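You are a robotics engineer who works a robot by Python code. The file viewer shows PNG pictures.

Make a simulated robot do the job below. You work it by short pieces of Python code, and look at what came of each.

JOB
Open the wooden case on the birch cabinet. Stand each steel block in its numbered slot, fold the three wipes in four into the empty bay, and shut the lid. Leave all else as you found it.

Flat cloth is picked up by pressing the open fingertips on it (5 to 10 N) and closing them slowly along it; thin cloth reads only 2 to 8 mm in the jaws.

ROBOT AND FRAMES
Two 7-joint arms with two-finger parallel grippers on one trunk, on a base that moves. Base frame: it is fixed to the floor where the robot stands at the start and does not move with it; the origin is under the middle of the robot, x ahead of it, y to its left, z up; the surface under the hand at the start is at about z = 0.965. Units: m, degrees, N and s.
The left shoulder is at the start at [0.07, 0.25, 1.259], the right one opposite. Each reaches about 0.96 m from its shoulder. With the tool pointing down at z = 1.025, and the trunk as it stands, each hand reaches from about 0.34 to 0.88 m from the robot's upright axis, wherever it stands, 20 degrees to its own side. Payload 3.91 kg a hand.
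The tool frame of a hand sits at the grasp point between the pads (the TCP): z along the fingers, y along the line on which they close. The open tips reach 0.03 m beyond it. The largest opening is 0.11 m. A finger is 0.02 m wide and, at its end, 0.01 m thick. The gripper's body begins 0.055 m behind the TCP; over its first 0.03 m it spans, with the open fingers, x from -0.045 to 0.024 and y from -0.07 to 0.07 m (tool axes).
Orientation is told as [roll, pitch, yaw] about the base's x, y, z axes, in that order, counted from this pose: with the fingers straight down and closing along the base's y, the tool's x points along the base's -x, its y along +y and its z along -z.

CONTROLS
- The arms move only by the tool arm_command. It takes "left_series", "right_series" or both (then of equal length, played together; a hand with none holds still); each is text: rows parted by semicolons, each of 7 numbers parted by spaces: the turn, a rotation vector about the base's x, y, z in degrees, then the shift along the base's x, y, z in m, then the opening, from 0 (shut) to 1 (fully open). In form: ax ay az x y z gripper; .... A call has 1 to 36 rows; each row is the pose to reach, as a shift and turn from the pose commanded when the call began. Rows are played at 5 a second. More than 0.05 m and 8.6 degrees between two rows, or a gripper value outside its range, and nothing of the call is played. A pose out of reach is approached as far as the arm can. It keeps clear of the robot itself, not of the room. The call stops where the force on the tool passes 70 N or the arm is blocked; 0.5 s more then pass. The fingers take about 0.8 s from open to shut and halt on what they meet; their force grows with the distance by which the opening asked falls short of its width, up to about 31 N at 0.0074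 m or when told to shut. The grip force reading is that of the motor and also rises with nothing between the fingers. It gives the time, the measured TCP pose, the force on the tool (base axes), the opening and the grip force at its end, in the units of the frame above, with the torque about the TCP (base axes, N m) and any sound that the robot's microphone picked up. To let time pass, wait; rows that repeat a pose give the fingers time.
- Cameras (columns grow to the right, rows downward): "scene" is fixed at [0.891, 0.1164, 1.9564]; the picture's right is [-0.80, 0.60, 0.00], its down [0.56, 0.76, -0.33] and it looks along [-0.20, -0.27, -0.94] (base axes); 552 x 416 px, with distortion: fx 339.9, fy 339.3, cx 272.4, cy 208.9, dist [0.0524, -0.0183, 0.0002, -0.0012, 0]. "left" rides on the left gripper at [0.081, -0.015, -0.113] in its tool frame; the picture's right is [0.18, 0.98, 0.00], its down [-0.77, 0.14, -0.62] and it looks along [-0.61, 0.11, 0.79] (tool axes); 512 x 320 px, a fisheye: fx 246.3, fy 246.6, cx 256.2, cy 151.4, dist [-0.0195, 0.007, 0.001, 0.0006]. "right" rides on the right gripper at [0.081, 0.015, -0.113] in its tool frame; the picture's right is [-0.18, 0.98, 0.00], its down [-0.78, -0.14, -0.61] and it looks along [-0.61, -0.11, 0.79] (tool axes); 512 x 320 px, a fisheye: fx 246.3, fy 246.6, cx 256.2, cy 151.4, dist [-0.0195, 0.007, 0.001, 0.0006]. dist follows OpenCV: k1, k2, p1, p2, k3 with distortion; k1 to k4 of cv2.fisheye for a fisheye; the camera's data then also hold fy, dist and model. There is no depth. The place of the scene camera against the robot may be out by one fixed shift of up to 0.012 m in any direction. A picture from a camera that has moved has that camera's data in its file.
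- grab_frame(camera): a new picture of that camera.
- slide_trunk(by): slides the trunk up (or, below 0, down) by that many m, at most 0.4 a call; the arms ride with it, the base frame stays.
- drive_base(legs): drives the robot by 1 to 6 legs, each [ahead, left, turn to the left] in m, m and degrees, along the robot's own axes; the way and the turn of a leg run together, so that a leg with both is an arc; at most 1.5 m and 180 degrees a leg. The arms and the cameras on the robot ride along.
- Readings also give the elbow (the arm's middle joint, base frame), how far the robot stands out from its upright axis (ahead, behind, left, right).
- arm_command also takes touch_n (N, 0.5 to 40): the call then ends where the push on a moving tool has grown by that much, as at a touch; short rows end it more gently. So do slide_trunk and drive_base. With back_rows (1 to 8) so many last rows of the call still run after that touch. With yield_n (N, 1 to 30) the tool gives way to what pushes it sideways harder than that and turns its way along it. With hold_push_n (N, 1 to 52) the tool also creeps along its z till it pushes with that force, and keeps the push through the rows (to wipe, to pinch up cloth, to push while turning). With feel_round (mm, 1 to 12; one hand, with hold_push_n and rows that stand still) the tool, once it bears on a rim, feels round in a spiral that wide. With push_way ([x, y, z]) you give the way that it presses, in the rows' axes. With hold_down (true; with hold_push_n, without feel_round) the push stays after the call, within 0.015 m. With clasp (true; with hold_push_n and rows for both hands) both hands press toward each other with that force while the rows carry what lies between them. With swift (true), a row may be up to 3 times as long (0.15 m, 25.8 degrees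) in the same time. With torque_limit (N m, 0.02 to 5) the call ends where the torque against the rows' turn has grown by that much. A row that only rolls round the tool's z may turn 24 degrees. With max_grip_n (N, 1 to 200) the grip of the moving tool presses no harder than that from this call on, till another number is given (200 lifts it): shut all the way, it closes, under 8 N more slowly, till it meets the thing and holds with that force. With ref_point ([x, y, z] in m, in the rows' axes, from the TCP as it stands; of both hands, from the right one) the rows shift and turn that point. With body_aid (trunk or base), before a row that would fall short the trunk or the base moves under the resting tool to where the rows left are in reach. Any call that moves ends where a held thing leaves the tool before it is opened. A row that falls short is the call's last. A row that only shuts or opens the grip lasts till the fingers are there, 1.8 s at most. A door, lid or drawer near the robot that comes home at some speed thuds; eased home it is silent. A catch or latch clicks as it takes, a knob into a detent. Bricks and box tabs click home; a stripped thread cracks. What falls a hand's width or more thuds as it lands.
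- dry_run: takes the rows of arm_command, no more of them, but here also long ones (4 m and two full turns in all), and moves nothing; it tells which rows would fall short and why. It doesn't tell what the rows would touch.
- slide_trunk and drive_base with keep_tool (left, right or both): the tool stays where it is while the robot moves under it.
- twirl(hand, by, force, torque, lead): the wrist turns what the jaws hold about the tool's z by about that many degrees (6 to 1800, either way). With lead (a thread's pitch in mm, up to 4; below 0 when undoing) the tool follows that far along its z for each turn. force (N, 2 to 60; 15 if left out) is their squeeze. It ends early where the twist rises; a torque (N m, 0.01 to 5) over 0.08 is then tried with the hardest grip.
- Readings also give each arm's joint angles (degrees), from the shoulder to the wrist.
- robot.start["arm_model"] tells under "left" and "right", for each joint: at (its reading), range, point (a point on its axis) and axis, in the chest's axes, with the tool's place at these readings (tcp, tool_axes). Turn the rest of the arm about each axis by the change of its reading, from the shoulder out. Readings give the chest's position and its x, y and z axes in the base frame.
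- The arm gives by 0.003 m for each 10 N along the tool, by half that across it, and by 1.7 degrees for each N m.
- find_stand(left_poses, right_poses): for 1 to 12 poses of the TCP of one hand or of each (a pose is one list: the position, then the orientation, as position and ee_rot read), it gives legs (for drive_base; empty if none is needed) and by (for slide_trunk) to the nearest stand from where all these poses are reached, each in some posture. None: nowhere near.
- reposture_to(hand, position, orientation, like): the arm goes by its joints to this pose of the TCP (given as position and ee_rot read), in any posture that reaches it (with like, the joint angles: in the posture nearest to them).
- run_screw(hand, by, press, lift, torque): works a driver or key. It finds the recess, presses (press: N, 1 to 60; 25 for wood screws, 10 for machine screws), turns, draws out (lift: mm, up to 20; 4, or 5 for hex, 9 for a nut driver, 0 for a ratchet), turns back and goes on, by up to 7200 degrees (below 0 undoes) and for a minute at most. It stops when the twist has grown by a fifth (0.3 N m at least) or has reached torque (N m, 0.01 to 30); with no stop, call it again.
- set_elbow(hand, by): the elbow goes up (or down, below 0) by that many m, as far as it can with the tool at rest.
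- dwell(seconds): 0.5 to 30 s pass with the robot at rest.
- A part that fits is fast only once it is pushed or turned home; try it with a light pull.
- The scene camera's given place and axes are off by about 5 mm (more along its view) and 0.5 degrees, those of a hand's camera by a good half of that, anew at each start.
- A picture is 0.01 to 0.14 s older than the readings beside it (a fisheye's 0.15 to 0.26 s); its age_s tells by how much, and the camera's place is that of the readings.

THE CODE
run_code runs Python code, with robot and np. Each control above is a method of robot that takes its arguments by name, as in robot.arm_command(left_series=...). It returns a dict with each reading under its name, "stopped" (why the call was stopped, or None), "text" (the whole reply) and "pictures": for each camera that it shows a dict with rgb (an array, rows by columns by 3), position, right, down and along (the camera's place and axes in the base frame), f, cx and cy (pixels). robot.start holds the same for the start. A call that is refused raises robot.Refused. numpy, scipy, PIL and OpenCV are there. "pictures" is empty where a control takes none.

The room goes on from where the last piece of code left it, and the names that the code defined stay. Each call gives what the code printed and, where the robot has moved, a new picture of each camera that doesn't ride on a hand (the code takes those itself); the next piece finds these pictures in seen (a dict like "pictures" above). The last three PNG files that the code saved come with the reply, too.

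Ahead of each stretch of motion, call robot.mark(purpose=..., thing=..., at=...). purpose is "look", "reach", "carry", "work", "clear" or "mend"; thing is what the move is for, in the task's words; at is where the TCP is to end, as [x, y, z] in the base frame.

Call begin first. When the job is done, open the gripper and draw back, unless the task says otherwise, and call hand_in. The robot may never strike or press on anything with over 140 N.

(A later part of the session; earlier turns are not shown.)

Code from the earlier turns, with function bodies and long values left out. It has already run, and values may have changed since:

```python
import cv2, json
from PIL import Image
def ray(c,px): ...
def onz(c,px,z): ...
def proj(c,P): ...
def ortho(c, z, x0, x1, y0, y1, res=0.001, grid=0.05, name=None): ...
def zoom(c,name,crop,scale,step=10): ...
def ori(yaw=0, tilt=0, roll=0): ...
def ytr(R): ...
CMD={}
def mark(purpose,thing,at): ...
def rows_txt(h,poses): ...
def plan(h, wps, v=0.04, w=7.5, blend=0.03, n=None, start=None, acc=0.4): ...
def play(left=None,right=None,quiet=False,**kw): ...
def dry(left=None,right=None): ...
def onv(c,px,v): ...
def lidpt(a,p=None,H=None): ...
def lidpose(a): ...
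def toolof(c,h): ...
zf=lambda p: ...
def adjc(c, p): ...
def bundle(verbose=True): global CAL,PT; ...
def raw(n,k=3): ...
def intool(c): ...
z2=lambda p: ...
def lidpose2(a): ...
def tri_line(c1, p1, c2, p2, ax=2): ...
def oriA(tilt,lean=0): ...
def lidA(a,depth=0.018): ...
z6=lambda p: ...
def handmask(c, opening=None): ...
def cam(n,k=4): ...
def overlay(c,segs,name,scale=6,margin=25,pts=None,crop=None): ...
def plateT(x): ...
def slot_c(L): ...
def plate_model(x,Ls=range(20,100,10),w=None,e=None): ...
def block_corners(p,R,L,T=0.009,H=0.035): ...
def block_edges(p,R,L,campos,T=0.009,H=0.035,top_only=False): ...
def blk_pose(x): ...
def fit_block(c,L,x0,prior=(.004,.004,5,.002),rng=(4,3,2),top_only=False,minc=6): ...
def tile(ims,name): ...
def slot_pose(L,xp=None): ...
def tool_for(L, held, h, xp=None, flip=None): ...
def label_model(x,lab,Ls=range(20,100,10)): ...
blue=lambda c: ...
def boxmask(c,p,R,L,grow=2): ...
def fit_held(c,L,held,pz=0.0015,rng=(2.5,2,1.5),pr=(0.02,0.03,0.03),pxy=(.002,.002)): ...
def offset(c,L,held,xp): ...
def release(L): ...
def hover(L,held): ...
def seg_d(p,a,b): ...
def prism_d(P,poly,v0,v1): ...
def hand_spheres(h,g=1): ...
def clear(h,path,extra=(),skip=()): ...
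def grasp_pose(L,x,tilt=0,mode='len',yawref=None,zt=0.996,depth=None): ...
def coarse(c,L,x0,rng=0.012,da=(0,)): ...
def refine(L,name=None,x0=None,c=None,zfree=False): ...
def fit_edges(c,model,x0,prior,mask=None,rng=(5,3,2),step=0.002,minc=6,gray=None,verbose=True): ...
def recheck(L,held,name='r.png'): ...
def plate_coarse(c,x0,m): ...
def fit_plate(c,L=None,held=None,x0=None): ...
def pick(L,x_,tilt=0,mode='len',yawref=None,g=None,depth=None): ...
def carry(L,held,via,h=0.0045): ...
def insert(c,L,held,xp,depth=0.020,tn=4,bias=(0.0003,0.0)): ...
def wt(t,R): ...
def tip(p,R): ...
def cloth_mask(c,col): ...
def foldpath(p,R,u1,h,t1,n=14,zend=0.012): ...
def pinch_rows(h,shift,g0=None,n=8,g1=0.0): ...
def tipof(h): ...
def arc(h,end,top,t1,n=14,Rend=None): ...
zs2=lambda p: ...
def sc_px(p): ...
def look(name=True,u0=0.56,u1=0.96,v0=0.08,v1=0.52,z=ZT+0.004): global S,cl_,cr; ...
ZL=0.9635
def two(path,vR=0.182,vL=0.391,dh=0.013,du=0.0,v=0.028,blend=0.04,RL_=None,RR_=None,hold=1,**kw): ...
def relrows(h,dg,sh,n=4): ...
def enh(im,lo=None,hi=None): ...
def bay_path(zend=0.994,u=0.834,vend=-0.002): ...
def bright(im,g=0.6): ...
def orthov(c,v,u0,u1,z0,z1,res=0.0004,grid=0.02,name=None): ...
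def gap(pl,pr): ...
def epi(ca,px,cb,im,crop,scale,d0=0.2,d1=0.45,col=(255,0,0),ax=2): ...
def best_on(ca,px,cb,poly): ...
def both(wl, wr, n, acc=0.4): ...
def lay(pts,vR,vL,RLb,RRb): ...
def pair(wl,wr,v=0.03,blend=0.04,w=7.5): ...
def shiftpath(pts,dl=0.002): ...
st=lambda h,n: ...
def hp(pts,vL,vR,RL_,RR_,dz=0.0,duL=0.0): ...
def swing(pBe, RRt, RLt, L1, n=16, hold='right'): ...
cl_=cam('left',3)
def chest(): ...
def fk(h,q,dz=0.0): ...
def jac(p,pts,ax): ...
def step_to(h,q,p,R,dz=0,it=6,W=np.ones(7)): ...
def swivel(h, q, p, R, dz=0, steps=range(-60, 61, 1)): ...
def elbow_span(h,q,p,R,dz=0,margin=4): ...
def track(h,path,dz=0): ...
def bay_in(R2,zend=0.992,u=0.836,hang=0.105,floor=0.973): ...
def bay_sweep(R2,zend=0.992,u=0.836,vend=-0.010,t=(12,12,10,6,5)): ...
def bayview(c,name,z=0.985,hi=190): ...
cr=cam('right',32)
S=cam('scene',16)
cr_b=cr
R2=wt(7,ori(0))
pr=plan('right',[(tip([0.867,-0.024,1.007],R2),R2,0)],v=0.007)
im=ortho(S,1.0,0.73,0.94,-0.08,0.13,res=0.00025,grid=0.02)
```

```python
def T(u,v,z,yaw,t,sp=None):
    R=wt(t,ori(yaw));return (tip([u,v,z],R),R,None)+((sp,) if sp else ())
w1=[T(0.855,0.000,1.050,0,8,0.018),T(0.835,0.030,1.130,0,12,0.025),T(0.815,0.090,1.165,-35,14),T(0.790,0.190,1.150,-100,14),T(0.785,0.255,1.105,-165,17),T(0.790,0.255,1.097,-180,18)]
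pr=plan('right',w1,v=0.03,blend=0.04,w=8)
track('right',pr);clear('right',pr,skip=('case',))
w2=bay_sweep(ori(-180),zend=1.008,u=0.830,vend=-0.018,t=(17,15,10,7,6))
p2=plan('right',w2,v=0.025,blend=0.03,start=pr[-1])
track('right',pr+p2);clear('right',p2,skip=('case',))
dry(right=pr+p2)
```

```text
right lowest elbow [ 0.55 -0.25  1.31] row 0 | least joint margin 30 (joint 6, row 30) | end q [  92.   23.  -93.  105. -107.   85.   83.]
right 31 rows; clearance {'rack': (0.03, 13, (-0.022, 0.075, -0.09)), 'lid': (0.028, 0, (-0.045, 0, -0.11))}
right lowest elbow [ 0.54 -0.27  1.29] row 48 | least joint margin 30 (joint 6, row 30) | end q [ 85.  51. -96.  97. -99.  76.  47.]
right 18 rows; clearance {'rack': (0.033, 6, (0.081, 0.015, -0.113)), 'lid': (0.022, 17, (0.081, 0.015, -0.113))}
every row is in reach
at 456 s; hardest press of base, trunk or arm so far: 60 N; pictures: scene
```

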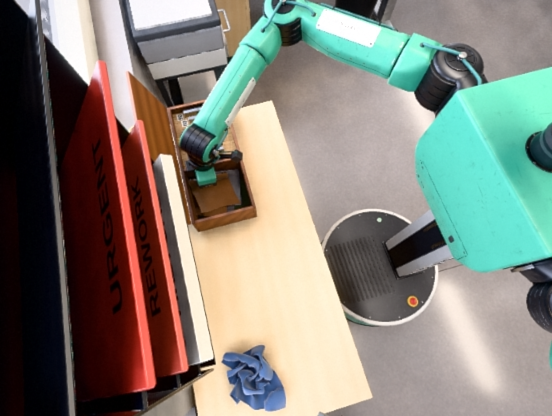

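```python
mark('mend','brown wipe: turn it so the halves lie square',pr[-1][0])
play(right=pr)
look(True,0.66,0.96,-0.1,0.4)
zoom(cl_,'l.png',(30,90,170,220),8,10);
```

```text
right p [0.7812 0.254  1.1219] ytr [-179.9  -18.3   -0.3] F [ 0.3 -0.3 -0.1] T [0.02 0.03 0.03] open 0.0031 gf 22.5 q [91.0, 23.5, -93.1, 105.8, -108.2, 84.4, 83.3] elb [ 0.65 -0.11  1.32]
  t 462.2 stopped None ["right joints allow a turn about the tool's z of: [110.0, -260.0]", 'hardest press of base, trunk or arm so far: 60 N', 'stops so far: 2']
at 464 s; hardest press of base, trunk or arm so far: 60 N; pictures: scene, s.png, r.png, l.png
```

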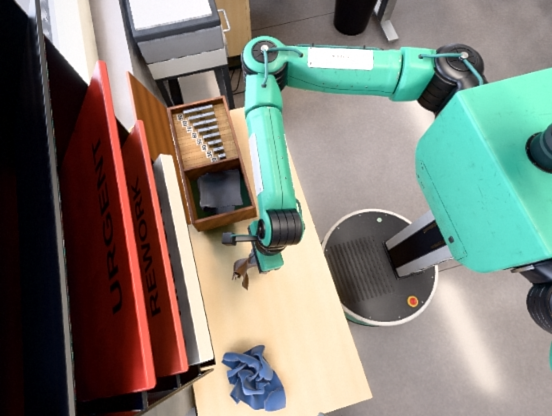

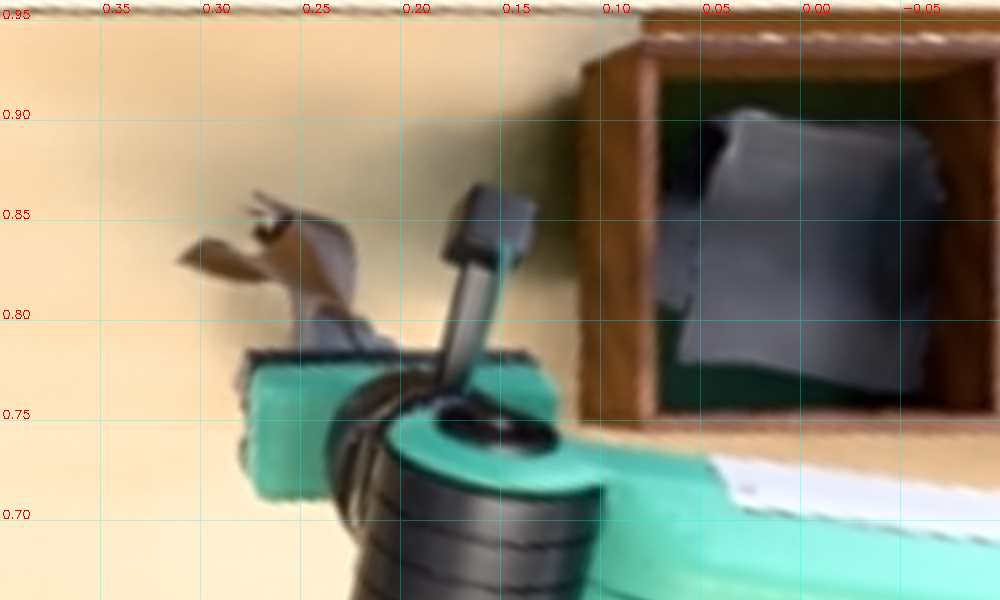

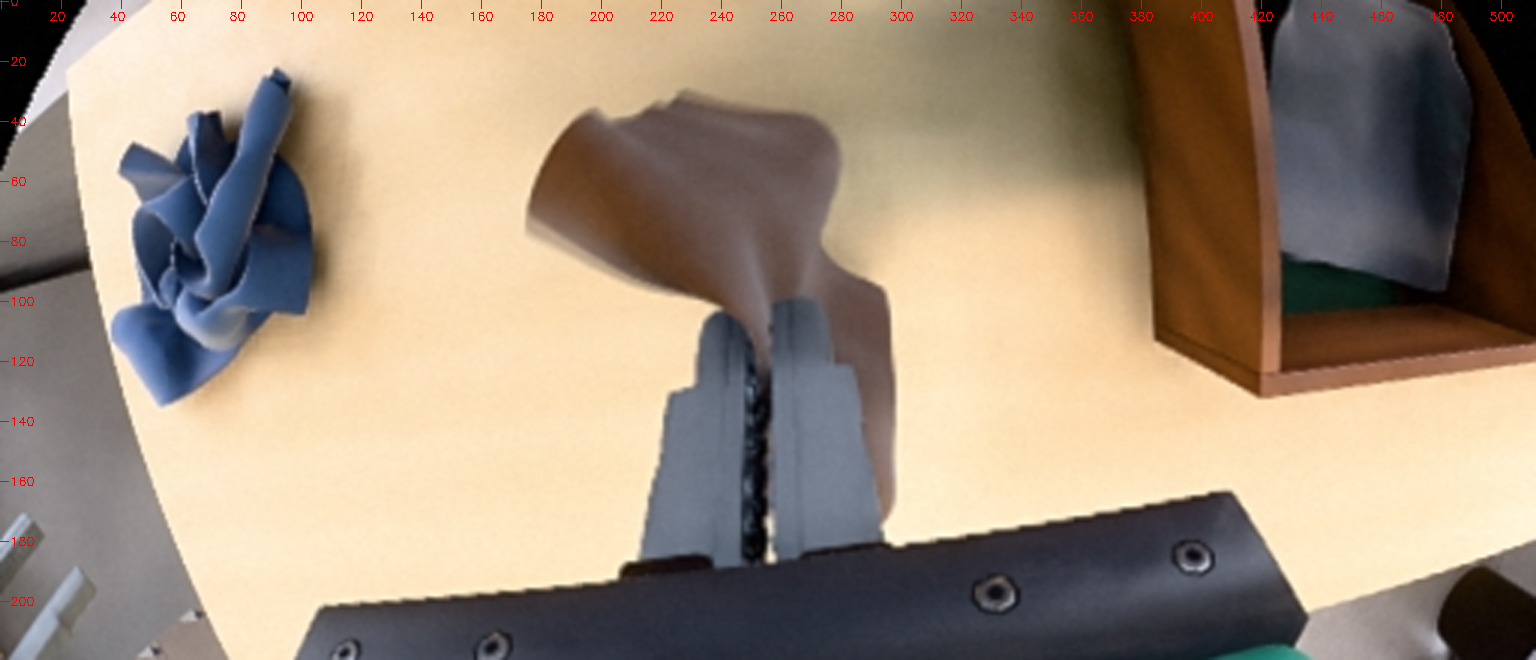

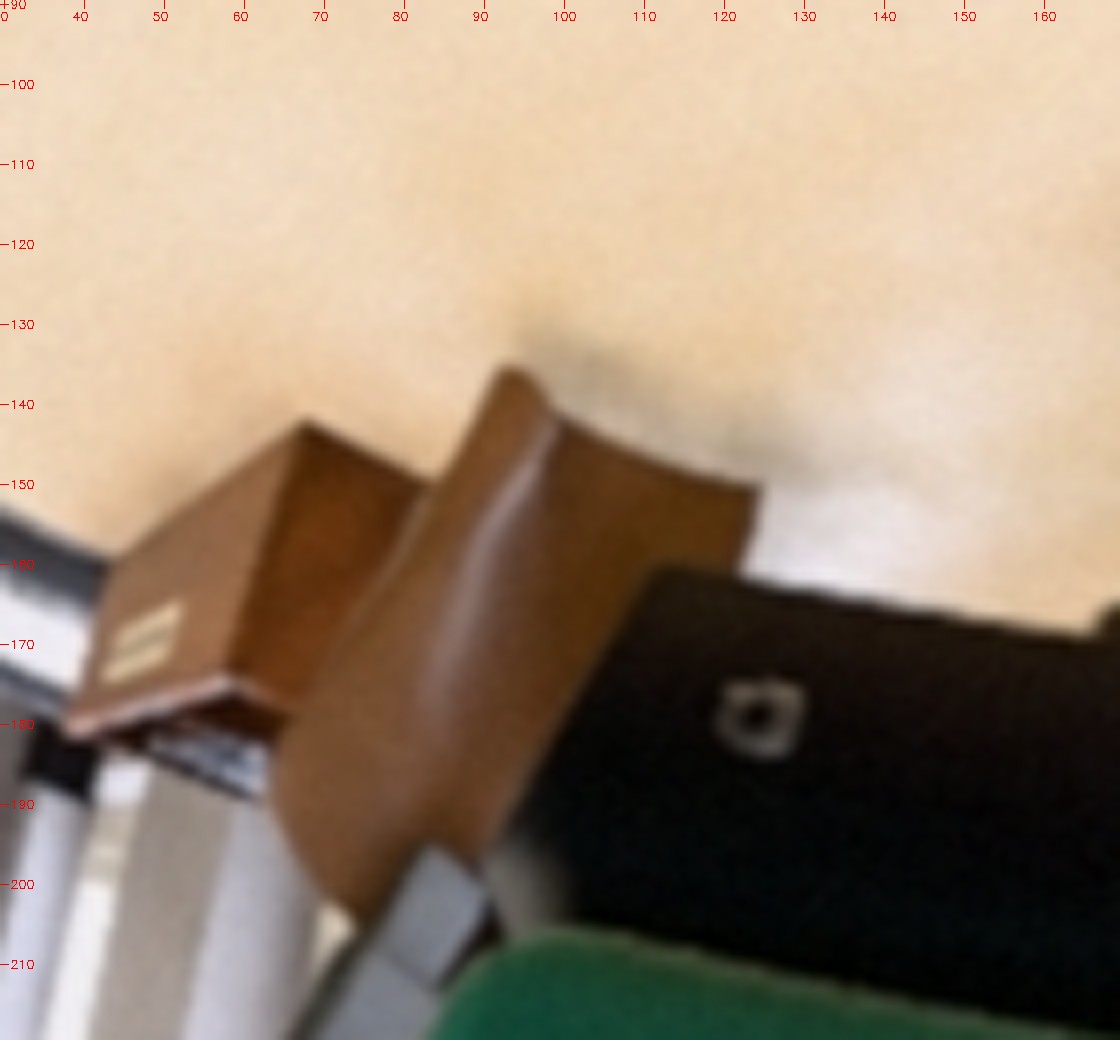

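```python
pr=plan('right',[T(0.795,0.205,1.092,-180,3)],v=0.015,w=4)
track('right',pr);clear('right',pr,skip=('case',))
mark('carry','brown wipe into the bay',pr[-1][0])
play(right=pr)
look(True,0.66,0.96,-0.1,0.4)
zoom(cl_,'l.png',(30,90,170,220),8,10);
```

```text
right lowest elbow [ 0.63 -0.14  1.32] row 4 | least joint margin 27 (joint 6, row 4) | end q [ 90.  28. -91.  98. -93.  88.  70.]
right 5 rows; clearance {'rack': (0.027, 4, (0.081, 0.015, -0.113))}
right p [0.7937 0.2048 1.1186] ytr [179.9  -3.2  -0.1] F [ 0.1 -0.1  0.2] T [0.01 0.   0.01] open 0.0031 gf 22.7 q [89.5, 27.6, -90.4, 98.1, -93.7, 88.1, 70.5] elb [ 0.63 -0.14  1.31]
  t 465.6 stopped None ["right joints allow a turn about the tool's z of: [100.0, -240.0]", 'hardest press of base, trunk or arm so far: 60 N', 'stops so far: 2']
at 467 s; hardest press of base, trunk or arm so far: 60 N; pictures: scene, s.png, r.png, l.png
```

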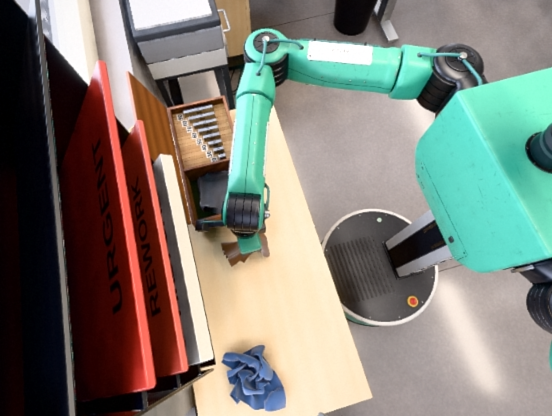

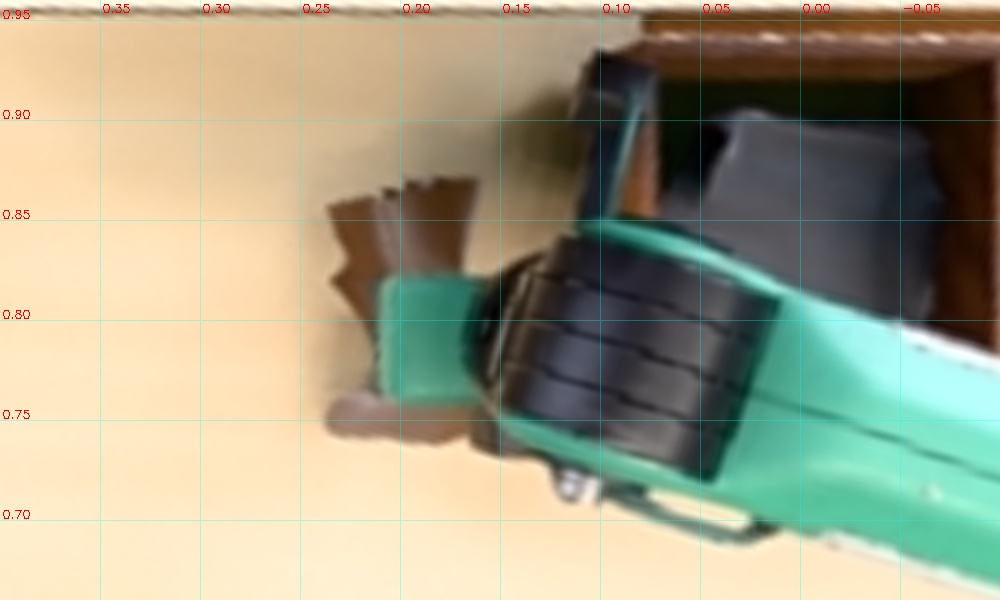

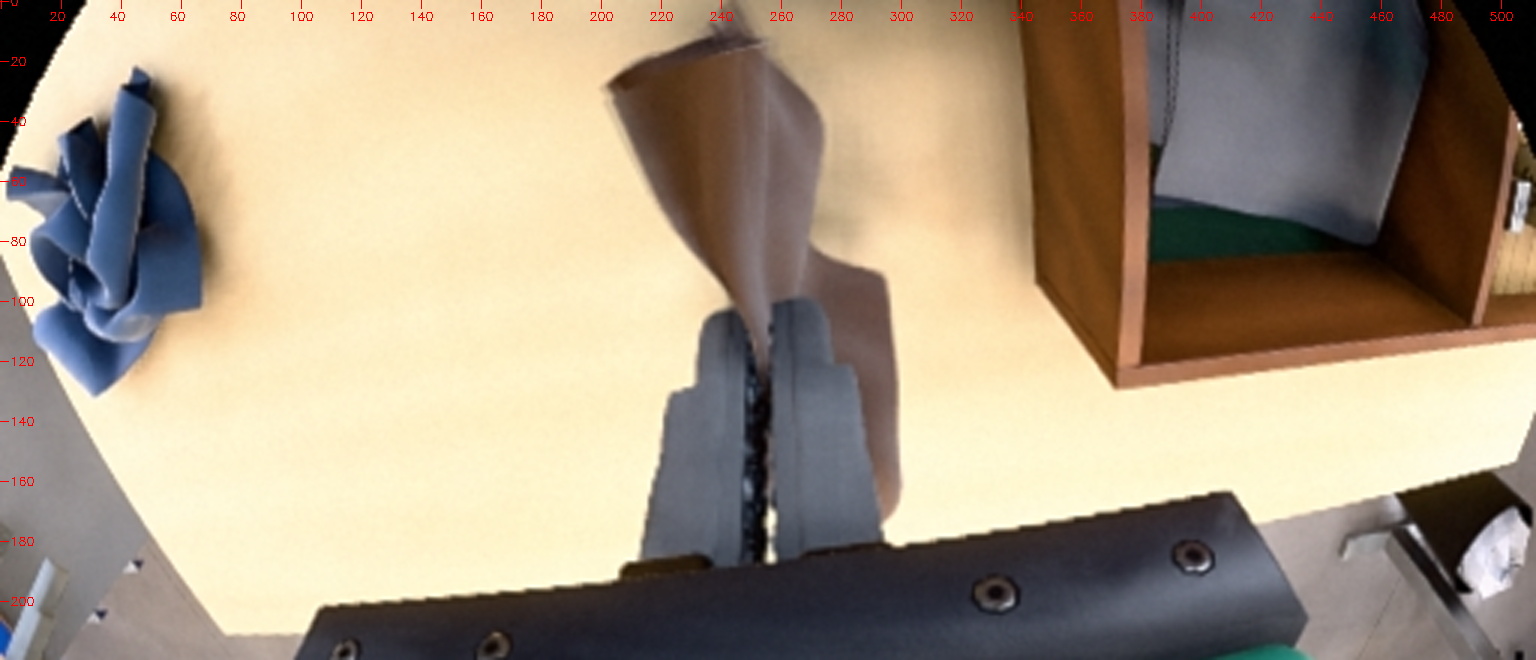

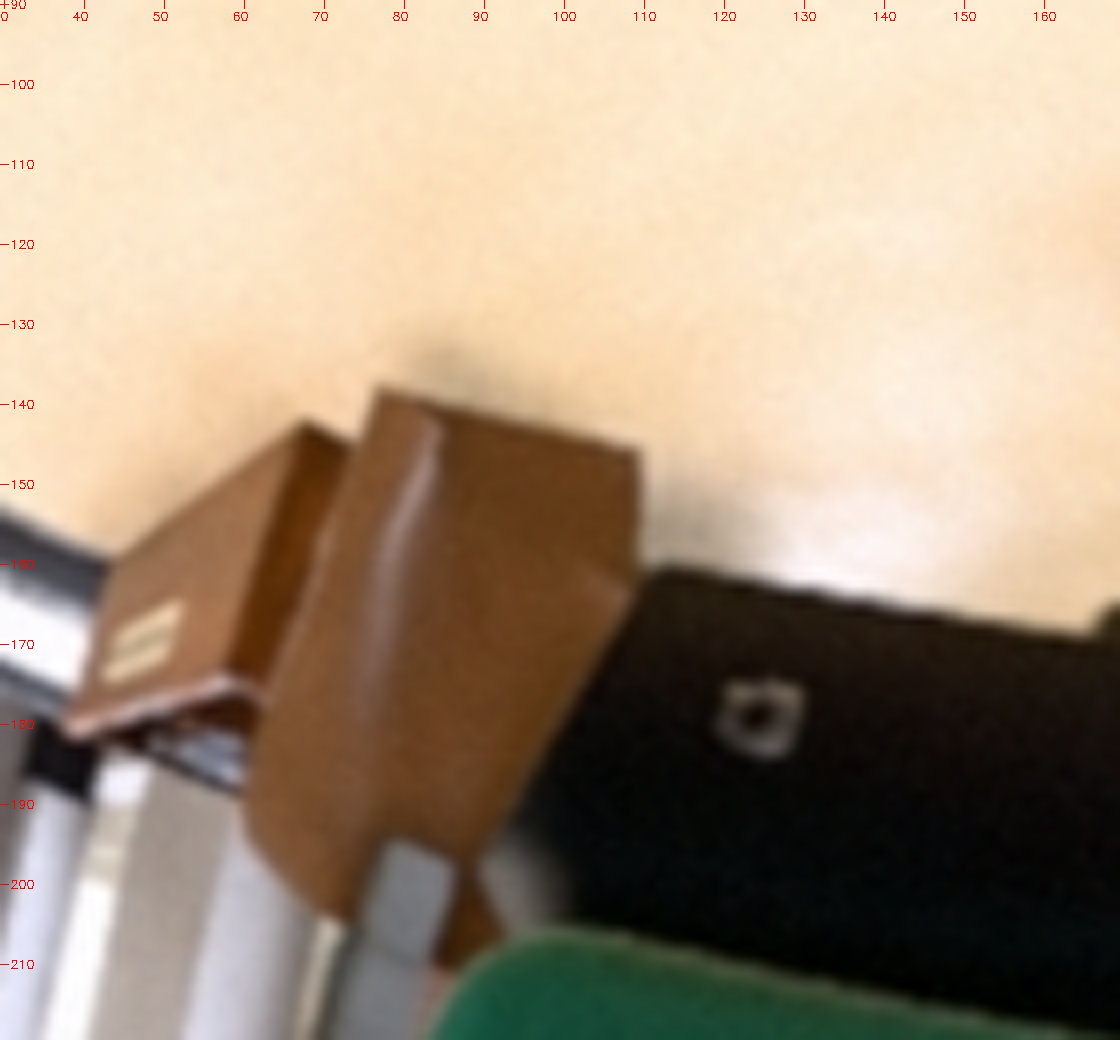

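```python
w2=[T(0.808,0.135,1.076,-180,4),T(0.822,0.066,1.066,-180,5,0.018),T(0.826,0.018,1.030,-180,5,0.015),T(0.826,-0.020,1.008,-180,5,0.012)]
pr=plan('right',w2,v=0.022,blend=0.03)
track('right',pr);c=clear('right',pr,skip=('case',))
assert c>0.015
mark('carry','brown wipe into the bay',pr[-1][0])
play(right=pr)
look(True,0.7,0.96,-0.1,0.2)
bayview(cr,'b.png',z=0.997,hi=200)
im=ortho(S,1.0,0.73,0.94,-0.08,0.13,res=0.00025,grid=0.02);Image.fromarray(enh(im,0,150)).save('c.png')
zoom(cr,'r.png',(20,0,420,220),3.6,20);
```

```text
right lowest elbow [ 0.53 -0.27  1.29] row 16 | least joint margin 27 (joint 6, row 0) | end q [ 83.  51. -94.  97. -99.  78.  47.]
right 17 rows; clearance {'rack': (0.027, 5, (0, 0, -0.19)), 'lid': (0.023, 15, (0.081, 0.015, -0.113))}
right p [ 0.824  -0.0214  1.0346] ytr [179.9  -5.   -0.1] F [0.  0.  0.4] T [0.01 0.01 0.01] open 0.0031 gf 22.2 q [82.9, 51.3, -93.4, 96.8, -99.3, 77.9, 46.5] elb [ 0.53 -0.27  1.28]
  t 470.5 stopped None ["right joints allow a turn about the tool's z of: [120.0, -210.0]", 'hardest press of base, trunk or arm so far: 60 N', 'stops so far: 2']
at 471 s; hardest press of base, trunk or arm so far: 60 N; pictures: scene, b.png, c.png, r.png
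```

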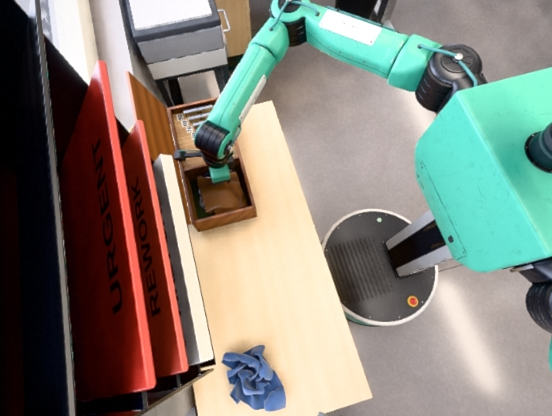

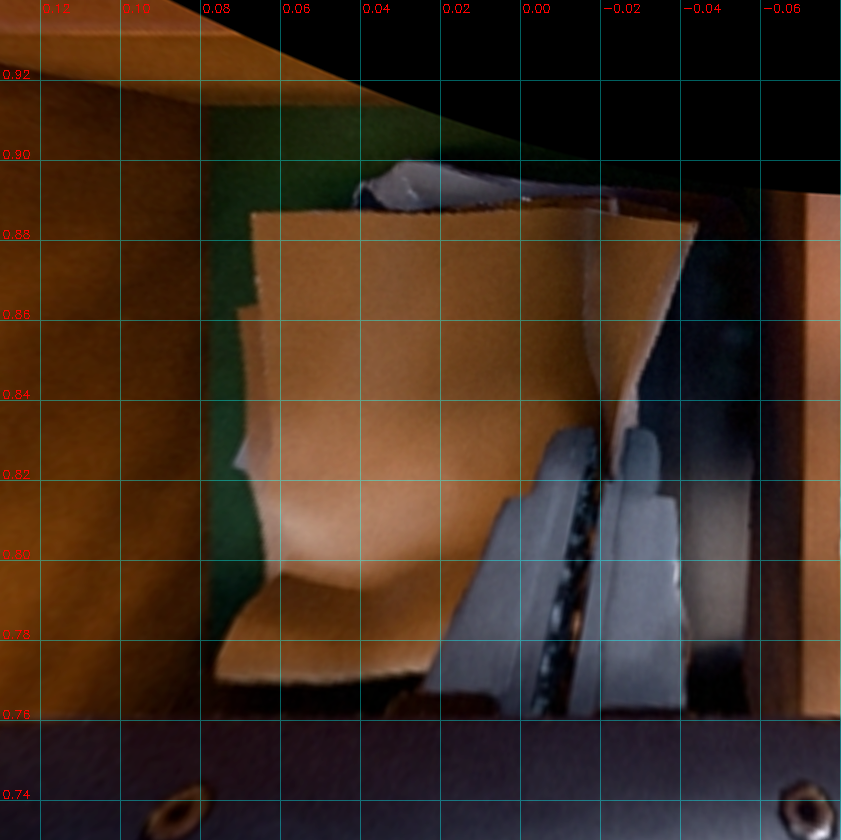

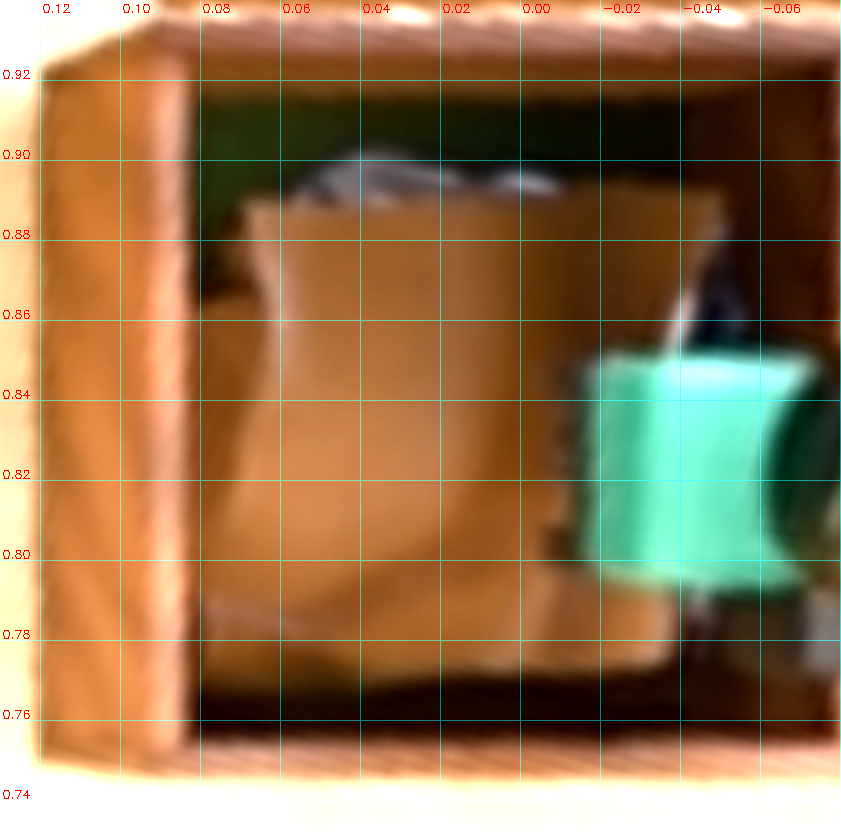

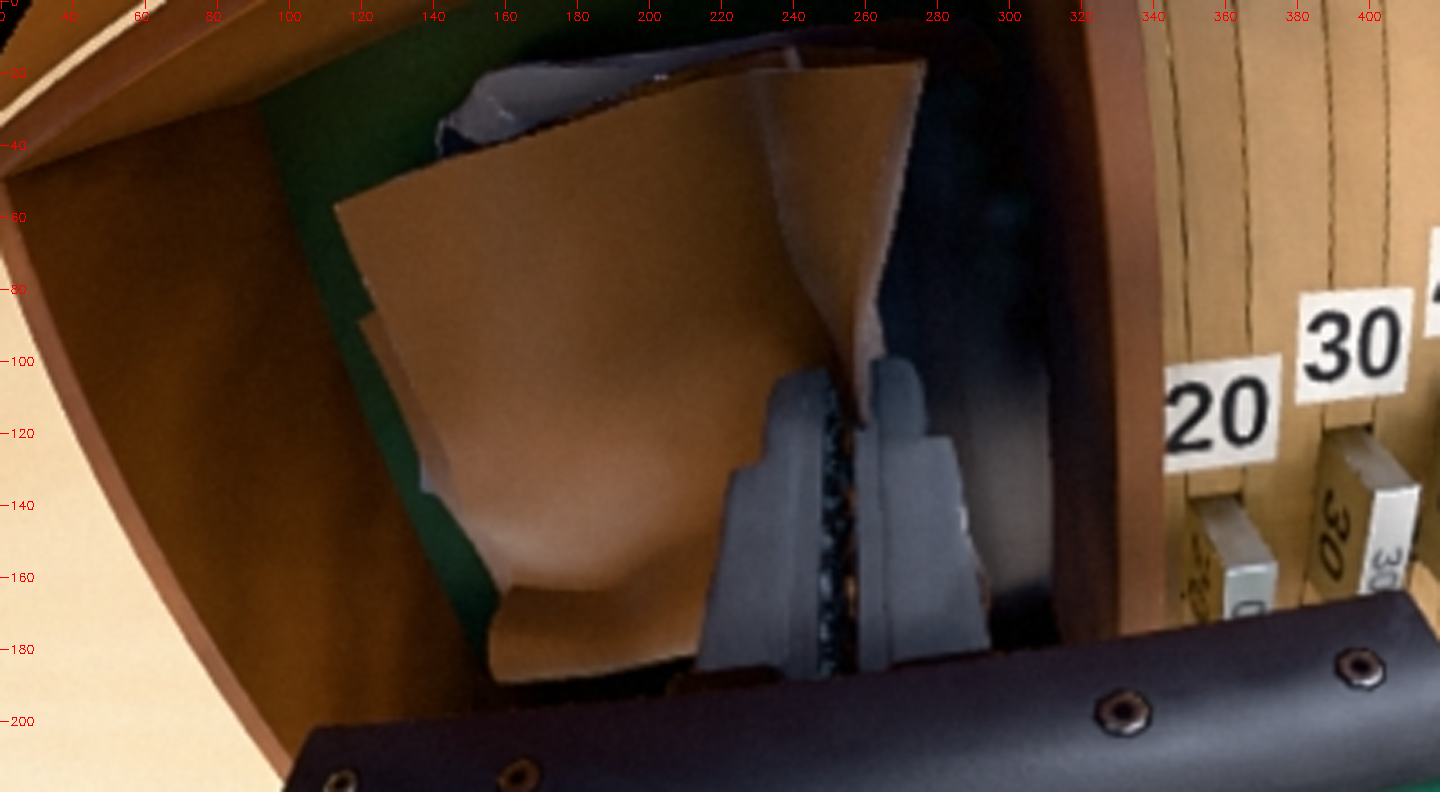

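```python
p,R=CMD['right']
rel=[(p+[0,-0.001,0],R,0.09),(p+[0,-0.001,0],R,0.16),(p+[0,-0.001,0.004],R,0.16)]
Rn=wt(12,ori(-172))
pr=rel+plan('right',[(p+[-0.002,-0.001,0.05],wt(7,ori(-180)),0.16,0.02),(tip([0.805,0.005,1.105],Rn),Rn,0.45)],v=0.025,start=rel[-1])
track('right',pr);c=clear('right',pr,skip=('case',))
assert c>0.015
mark('clear','brown wipe',pr[-1][0])
play(right=pr)
look(True,0.7,0.96,-0.1,0.2)
bayview(cr,'b.png',z=1.005,hi=200)
im=ortho(S,1.005,0.73,0.94,-0.08,0.13,res=0.00025,grid=0.02);Image.fromarray(enh(im,0,150)).save('c.png')
zoom(cr,'r.png',(100,0,400,180),4.6,20);
```

```text
right lowest elbow [ 0.53 -0.27  1.28] row 0 | least joint margin 32 (joint 6, row 8) | end q [ 91.  54. -90. 108. -99.  83.  46.]
right 9 rows; clearance {'lid': (0.023, 0, (0.081, 0.015, -0.113))}
right p [0.7998 0.0036 1.1305] ytr [-172.2  -12.     1.6] F [-0.1 -0.   0. ] T [-0.   -0.02 -0.01] open 0.049 gf 0.1 q [90.9, 54.2, -91.0, 108.2, -99.5, 82.3, 46.8] elb [ 0.52 -0.28  1.32]
  t 473.4 stopped None ["right joints allow a turn about the tool's z of: [120.0, -220.0]", 'hardest press of base, trunk or arm so far: 60 N', 'stops so far: 2']
at 473 s; hardest press of base, trunk or arm so far: 60 N; pictures: scene, b.png, c.png, r.png
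```

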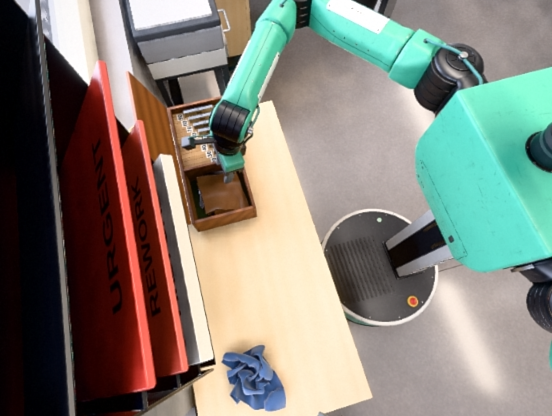

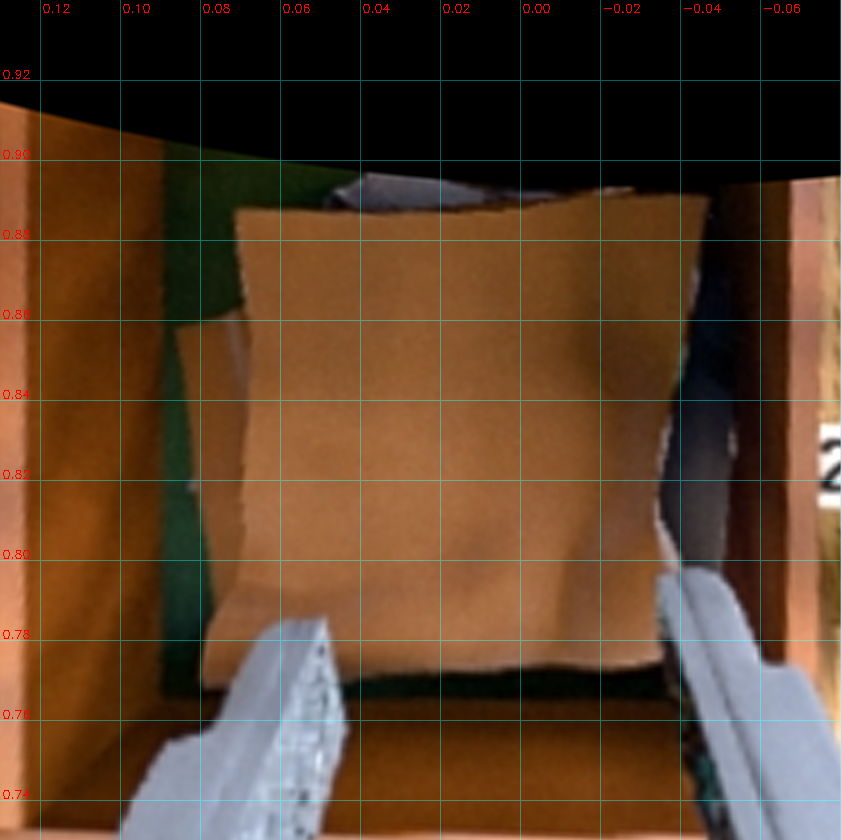

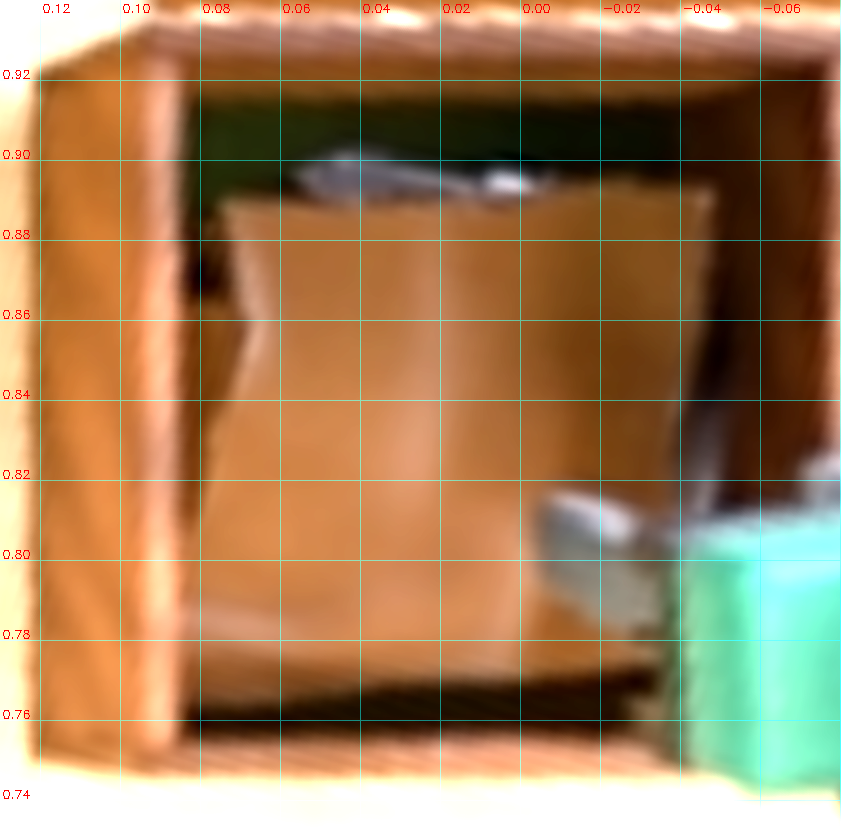

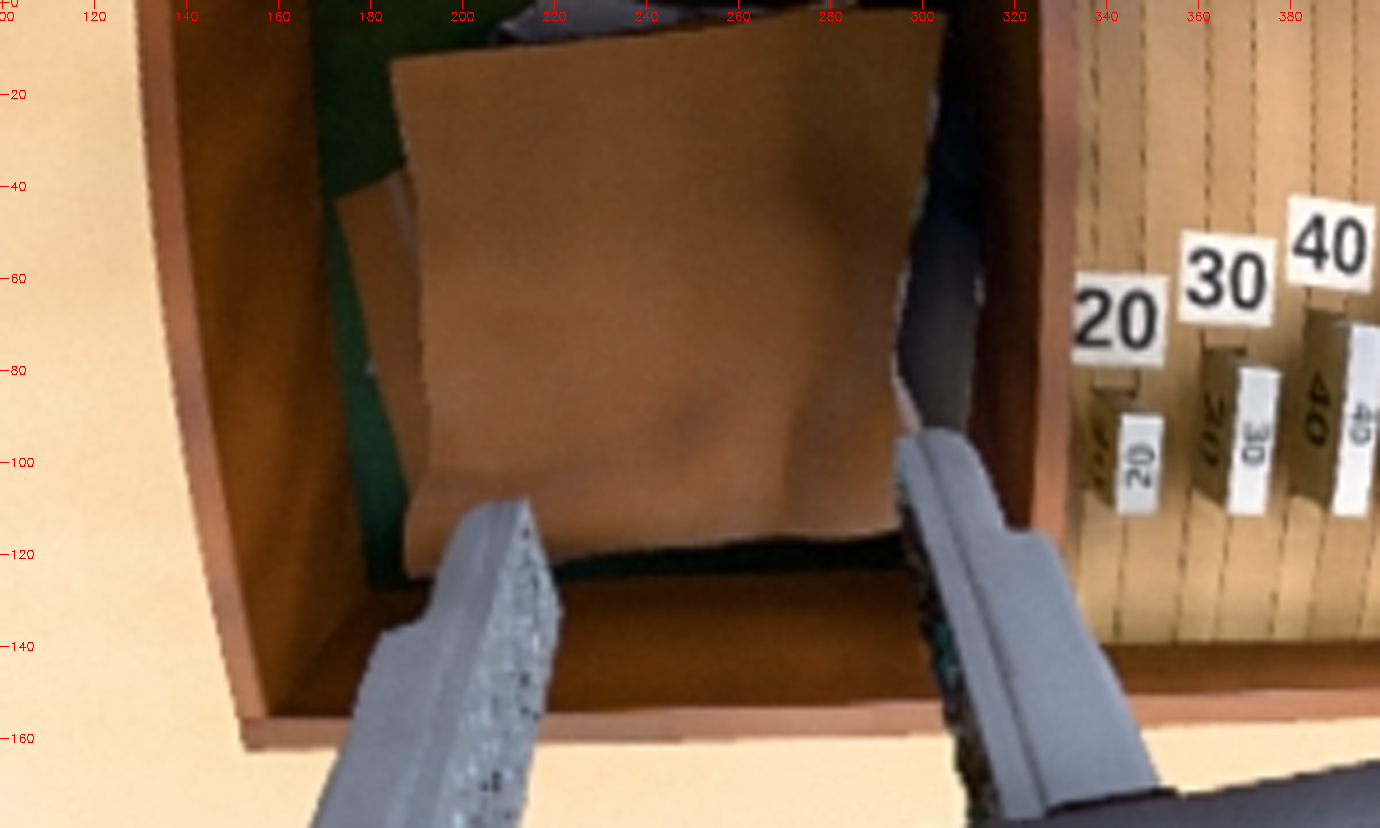

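```python
S=cam('scene',16);cl_=cam('left',12)
cropS=np.array((212,336,298,416));cropL=np.array((165,78,285,178))
imS=np.ascontiguousarray(enh(zoom(S,None,tuple(cropS),12,10),0,220));imL=np.ascontiguousarray(enh(zoom(cl_,None,tuple(cropL),10,10),0,220))
for px,col in [((285,407),(255,0,0)),((264.5,409),(0,255,0)),((264,401),(255,255,0)),((277,389),(255,0,255)),((268,383),(0,255,255)),((254,409),(255,128,0))]:
    d=ray(S,px);zs=np.arange(0.96,1.031,0.01);P=np.array([onz(S,px,z) for z in zs]);q=(proj(cl_,P)-cropL[:2]+0.5)*10
    for k in range(len(q)-1): cv2.line(imL,tuple(q[k].astype(int)),tuple(q[k+1].astype(int)),col,1)
    for k in range(0,len(q)): cv2.putText(imL,'%.2f'%zs[k],tuple(q[k].astype(int)),0,0.35,col,1)
    cv2.circle(imS,tuple(((np.array(px)-cropS[:2]+.5)*12).astype(int)),5,col,1)
Image.fromarray(imS).save('s.png');Image.fromarray(imL).save('l.png')
zoom(cr_b,'r.png',(390,95,512,215),9,10);
```

```text
at 473 s; hardest press of base, trunk or arm so far: 60 N; pictures: s.png, l.png, r.png
```

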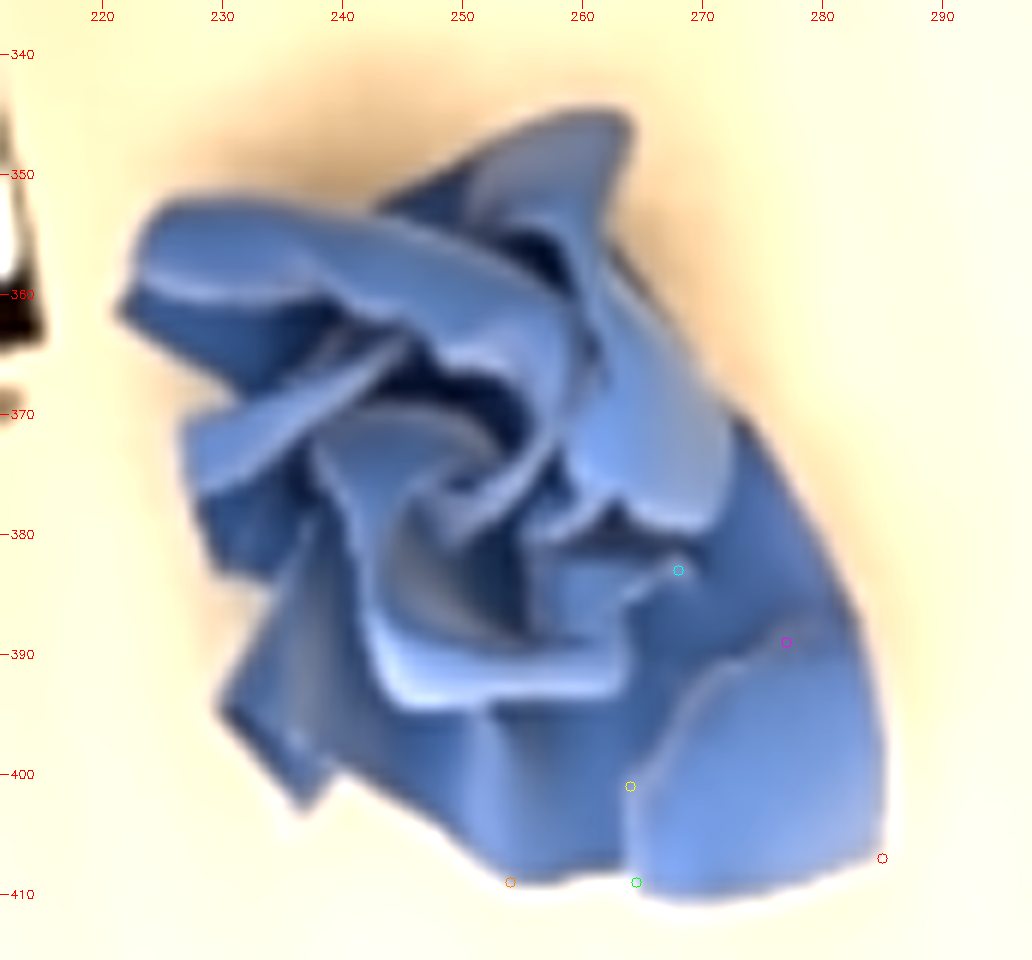

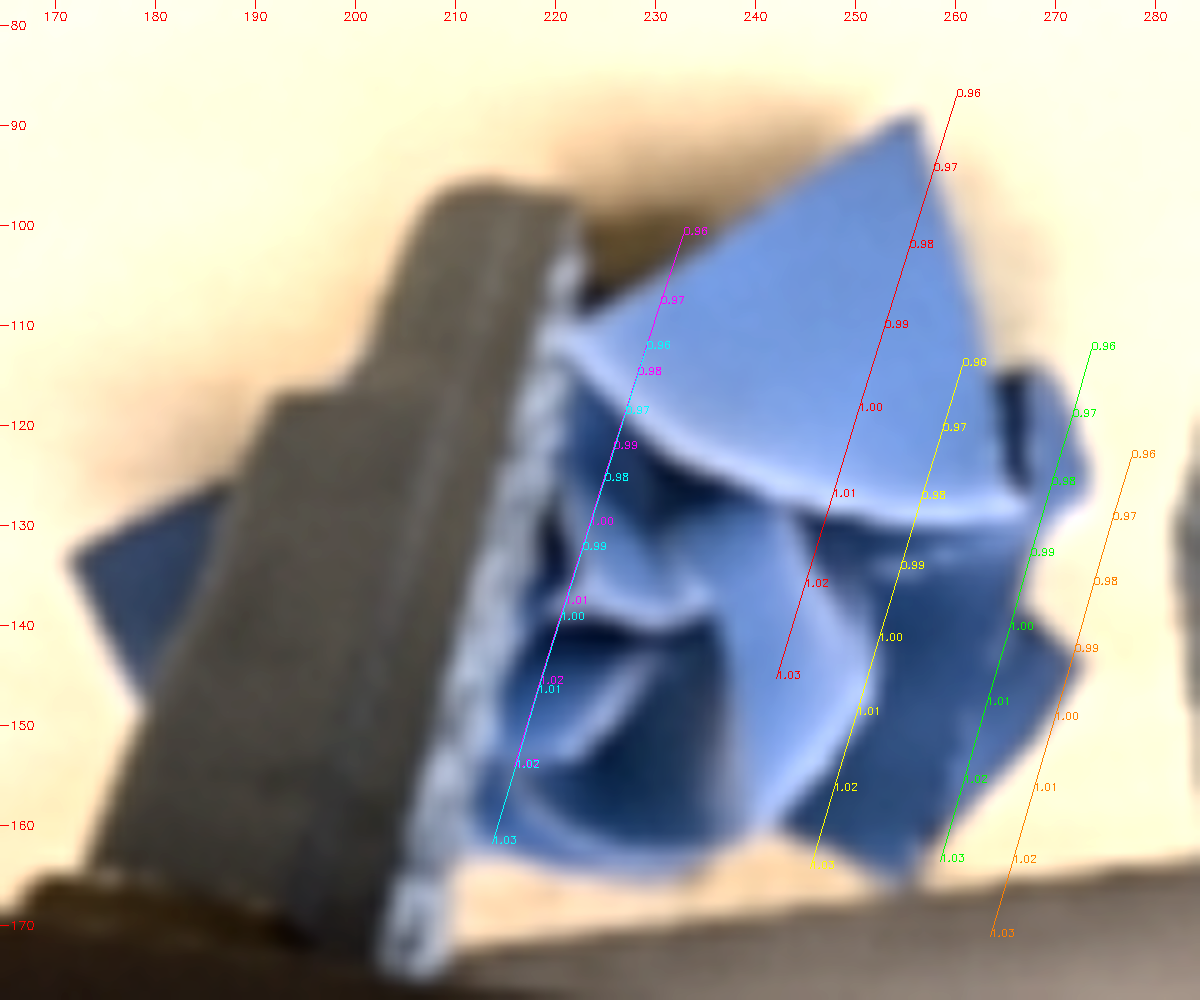

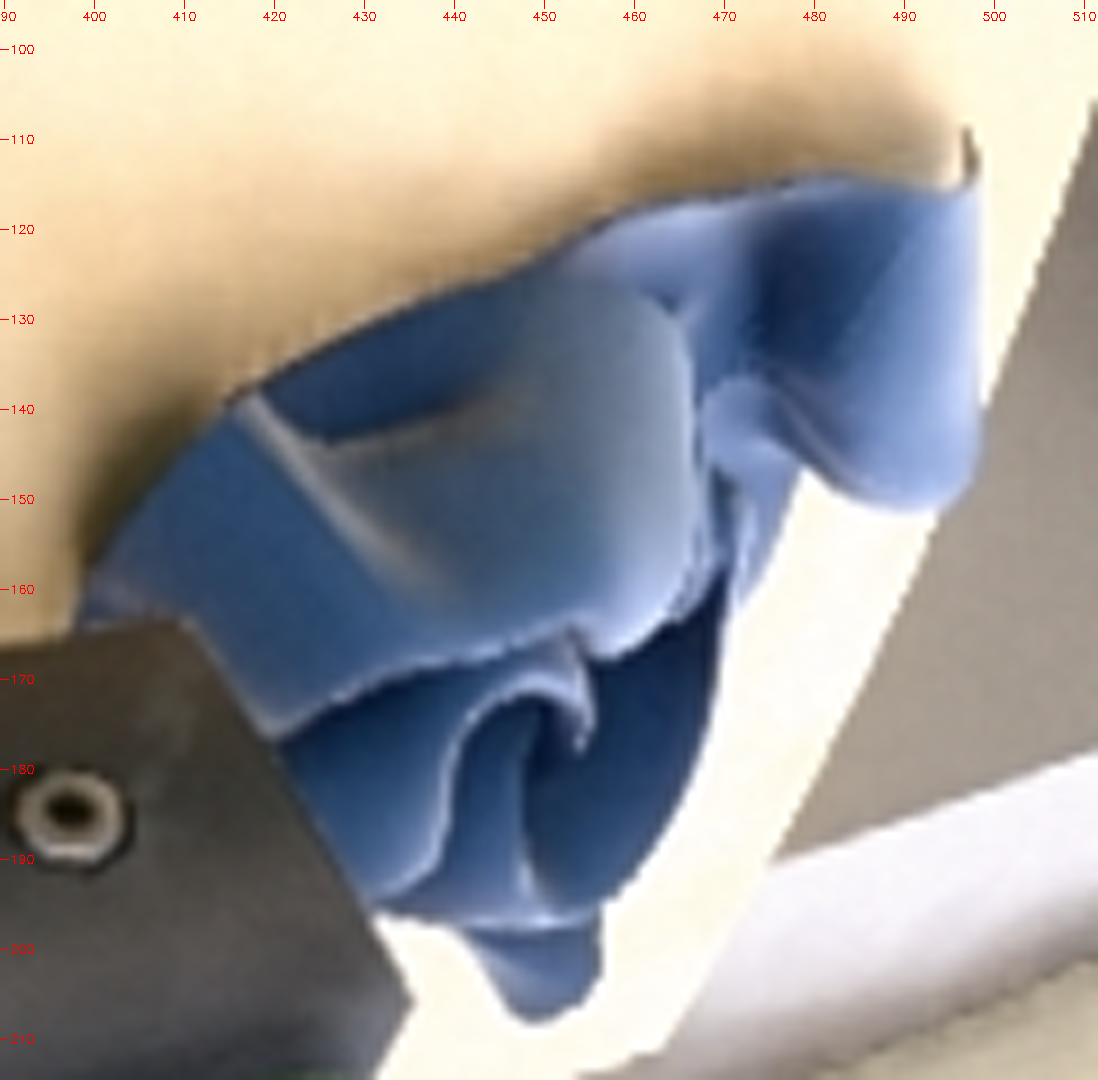

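```python
zoom(cl_,'l.png',(280,0,380,180),5,10)
for px in [(321.5,0),(328,40),(333,80),(337,120),(339,155)]: print(px,onz(cl_,px,ZL).round(4))
print('tip',onz(cl_,(255.5,89),ZL+0.001).round(4))
def ytr3(R): return ytr(R).round(1)
for nm in ('RLb','RRb','RLt','RRt'):
    if nm in globals(): print(nm,ytr3(globals()[nm]))
for phi in (45,60,75):
    for opt in (1,2):
        R=ori(90-phi,0,-80) if opt==1 else ori(-90-phi,0,80)
        pg=tip([0.79,0.668,0.962],R)
        pl=plan('left',[(pg-0.05*R[:,2]+[0,0,0.03],R,0.36),(pg,R,0.36)],v=0.03)
        print('phi',phi,'opt',opt,len(pl));track('left',pl);dry(left=pl)
```

```text
(321.5, 0) [0.73   0.7151 0.9635]
(328, 40) [0.7705 0.7058 0.9635]
(333, 80) [0.8232 0.6937 0.9635]
(337, 120) [0.8995 0.6769 0.9635]
(339, 155) [1.0074 0.6527 0.9635]
tip [0.804  0.6122 0.9645]
RLb [ 46.8  14.  -14.4]
RRb [126.  24.   0.]
RLt [ 80. -25.   0.]
RRt [92. 45.  0.]
phi 45 opt 1 17
left lowest elbow [0.35 0.91 1.23] row 16 | least joint margin -47 (joint 5, row 16) | end q [ 40.  76. -80.  93. 211. -34. -56.]
every row is in reach
phi 45 opt 2 18
left lowest elbow [0.34 0.91 1.22] row 17 | least joint margin -355 (joint 5, row 11) | end q [ 392.   75. -429.   93. -515.  -33.  488.]
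every row is in reach
phi 60 opt 1 16
left lowest elbow [0.38 0.91 1.22] row 15 | least joint margin -23 (joint 5, row 14) | end q [ 44.  72. -79.  82. 187. -49. -37.]
every row is in reach
phi 60 opt 2 19
left lowest elbow [0.38 0.9  1.21] row 18 | least joint margin -44 (joint 7, row 18) | end q [  42.   71.  -76.   82.  186.  -50. -216.]
every row is in reach
phi 75 opt 1 15
left lowest elbow [0.41 0.89 1.2 ] row 14 | least joint margin -10 (joint 5, row 12) | end q [ 47.  65. -78.  70. 174. -67. -30.]
every row is in reach
phi 75 opt 2 20
left lowest elbow [0.41 0.89 1.19] row 19 | least joint margin -36 (joint 7, row 19) | end q [  44.   65.  -72.   70.  171.  -68. -208.]
left hand would fall short: row 18, 19, 20 (row 18: joint 7 at its end (1 is at the shoulder); short by 0.005 m and 1.0 degrees; another posture of the arm reaches the last pose; with body_aid the robot looks for a place from which the rows are in reach)
at 473 s; hardest press of base, trunk or arm so far: 60 N; pictures: scene, l.png
```

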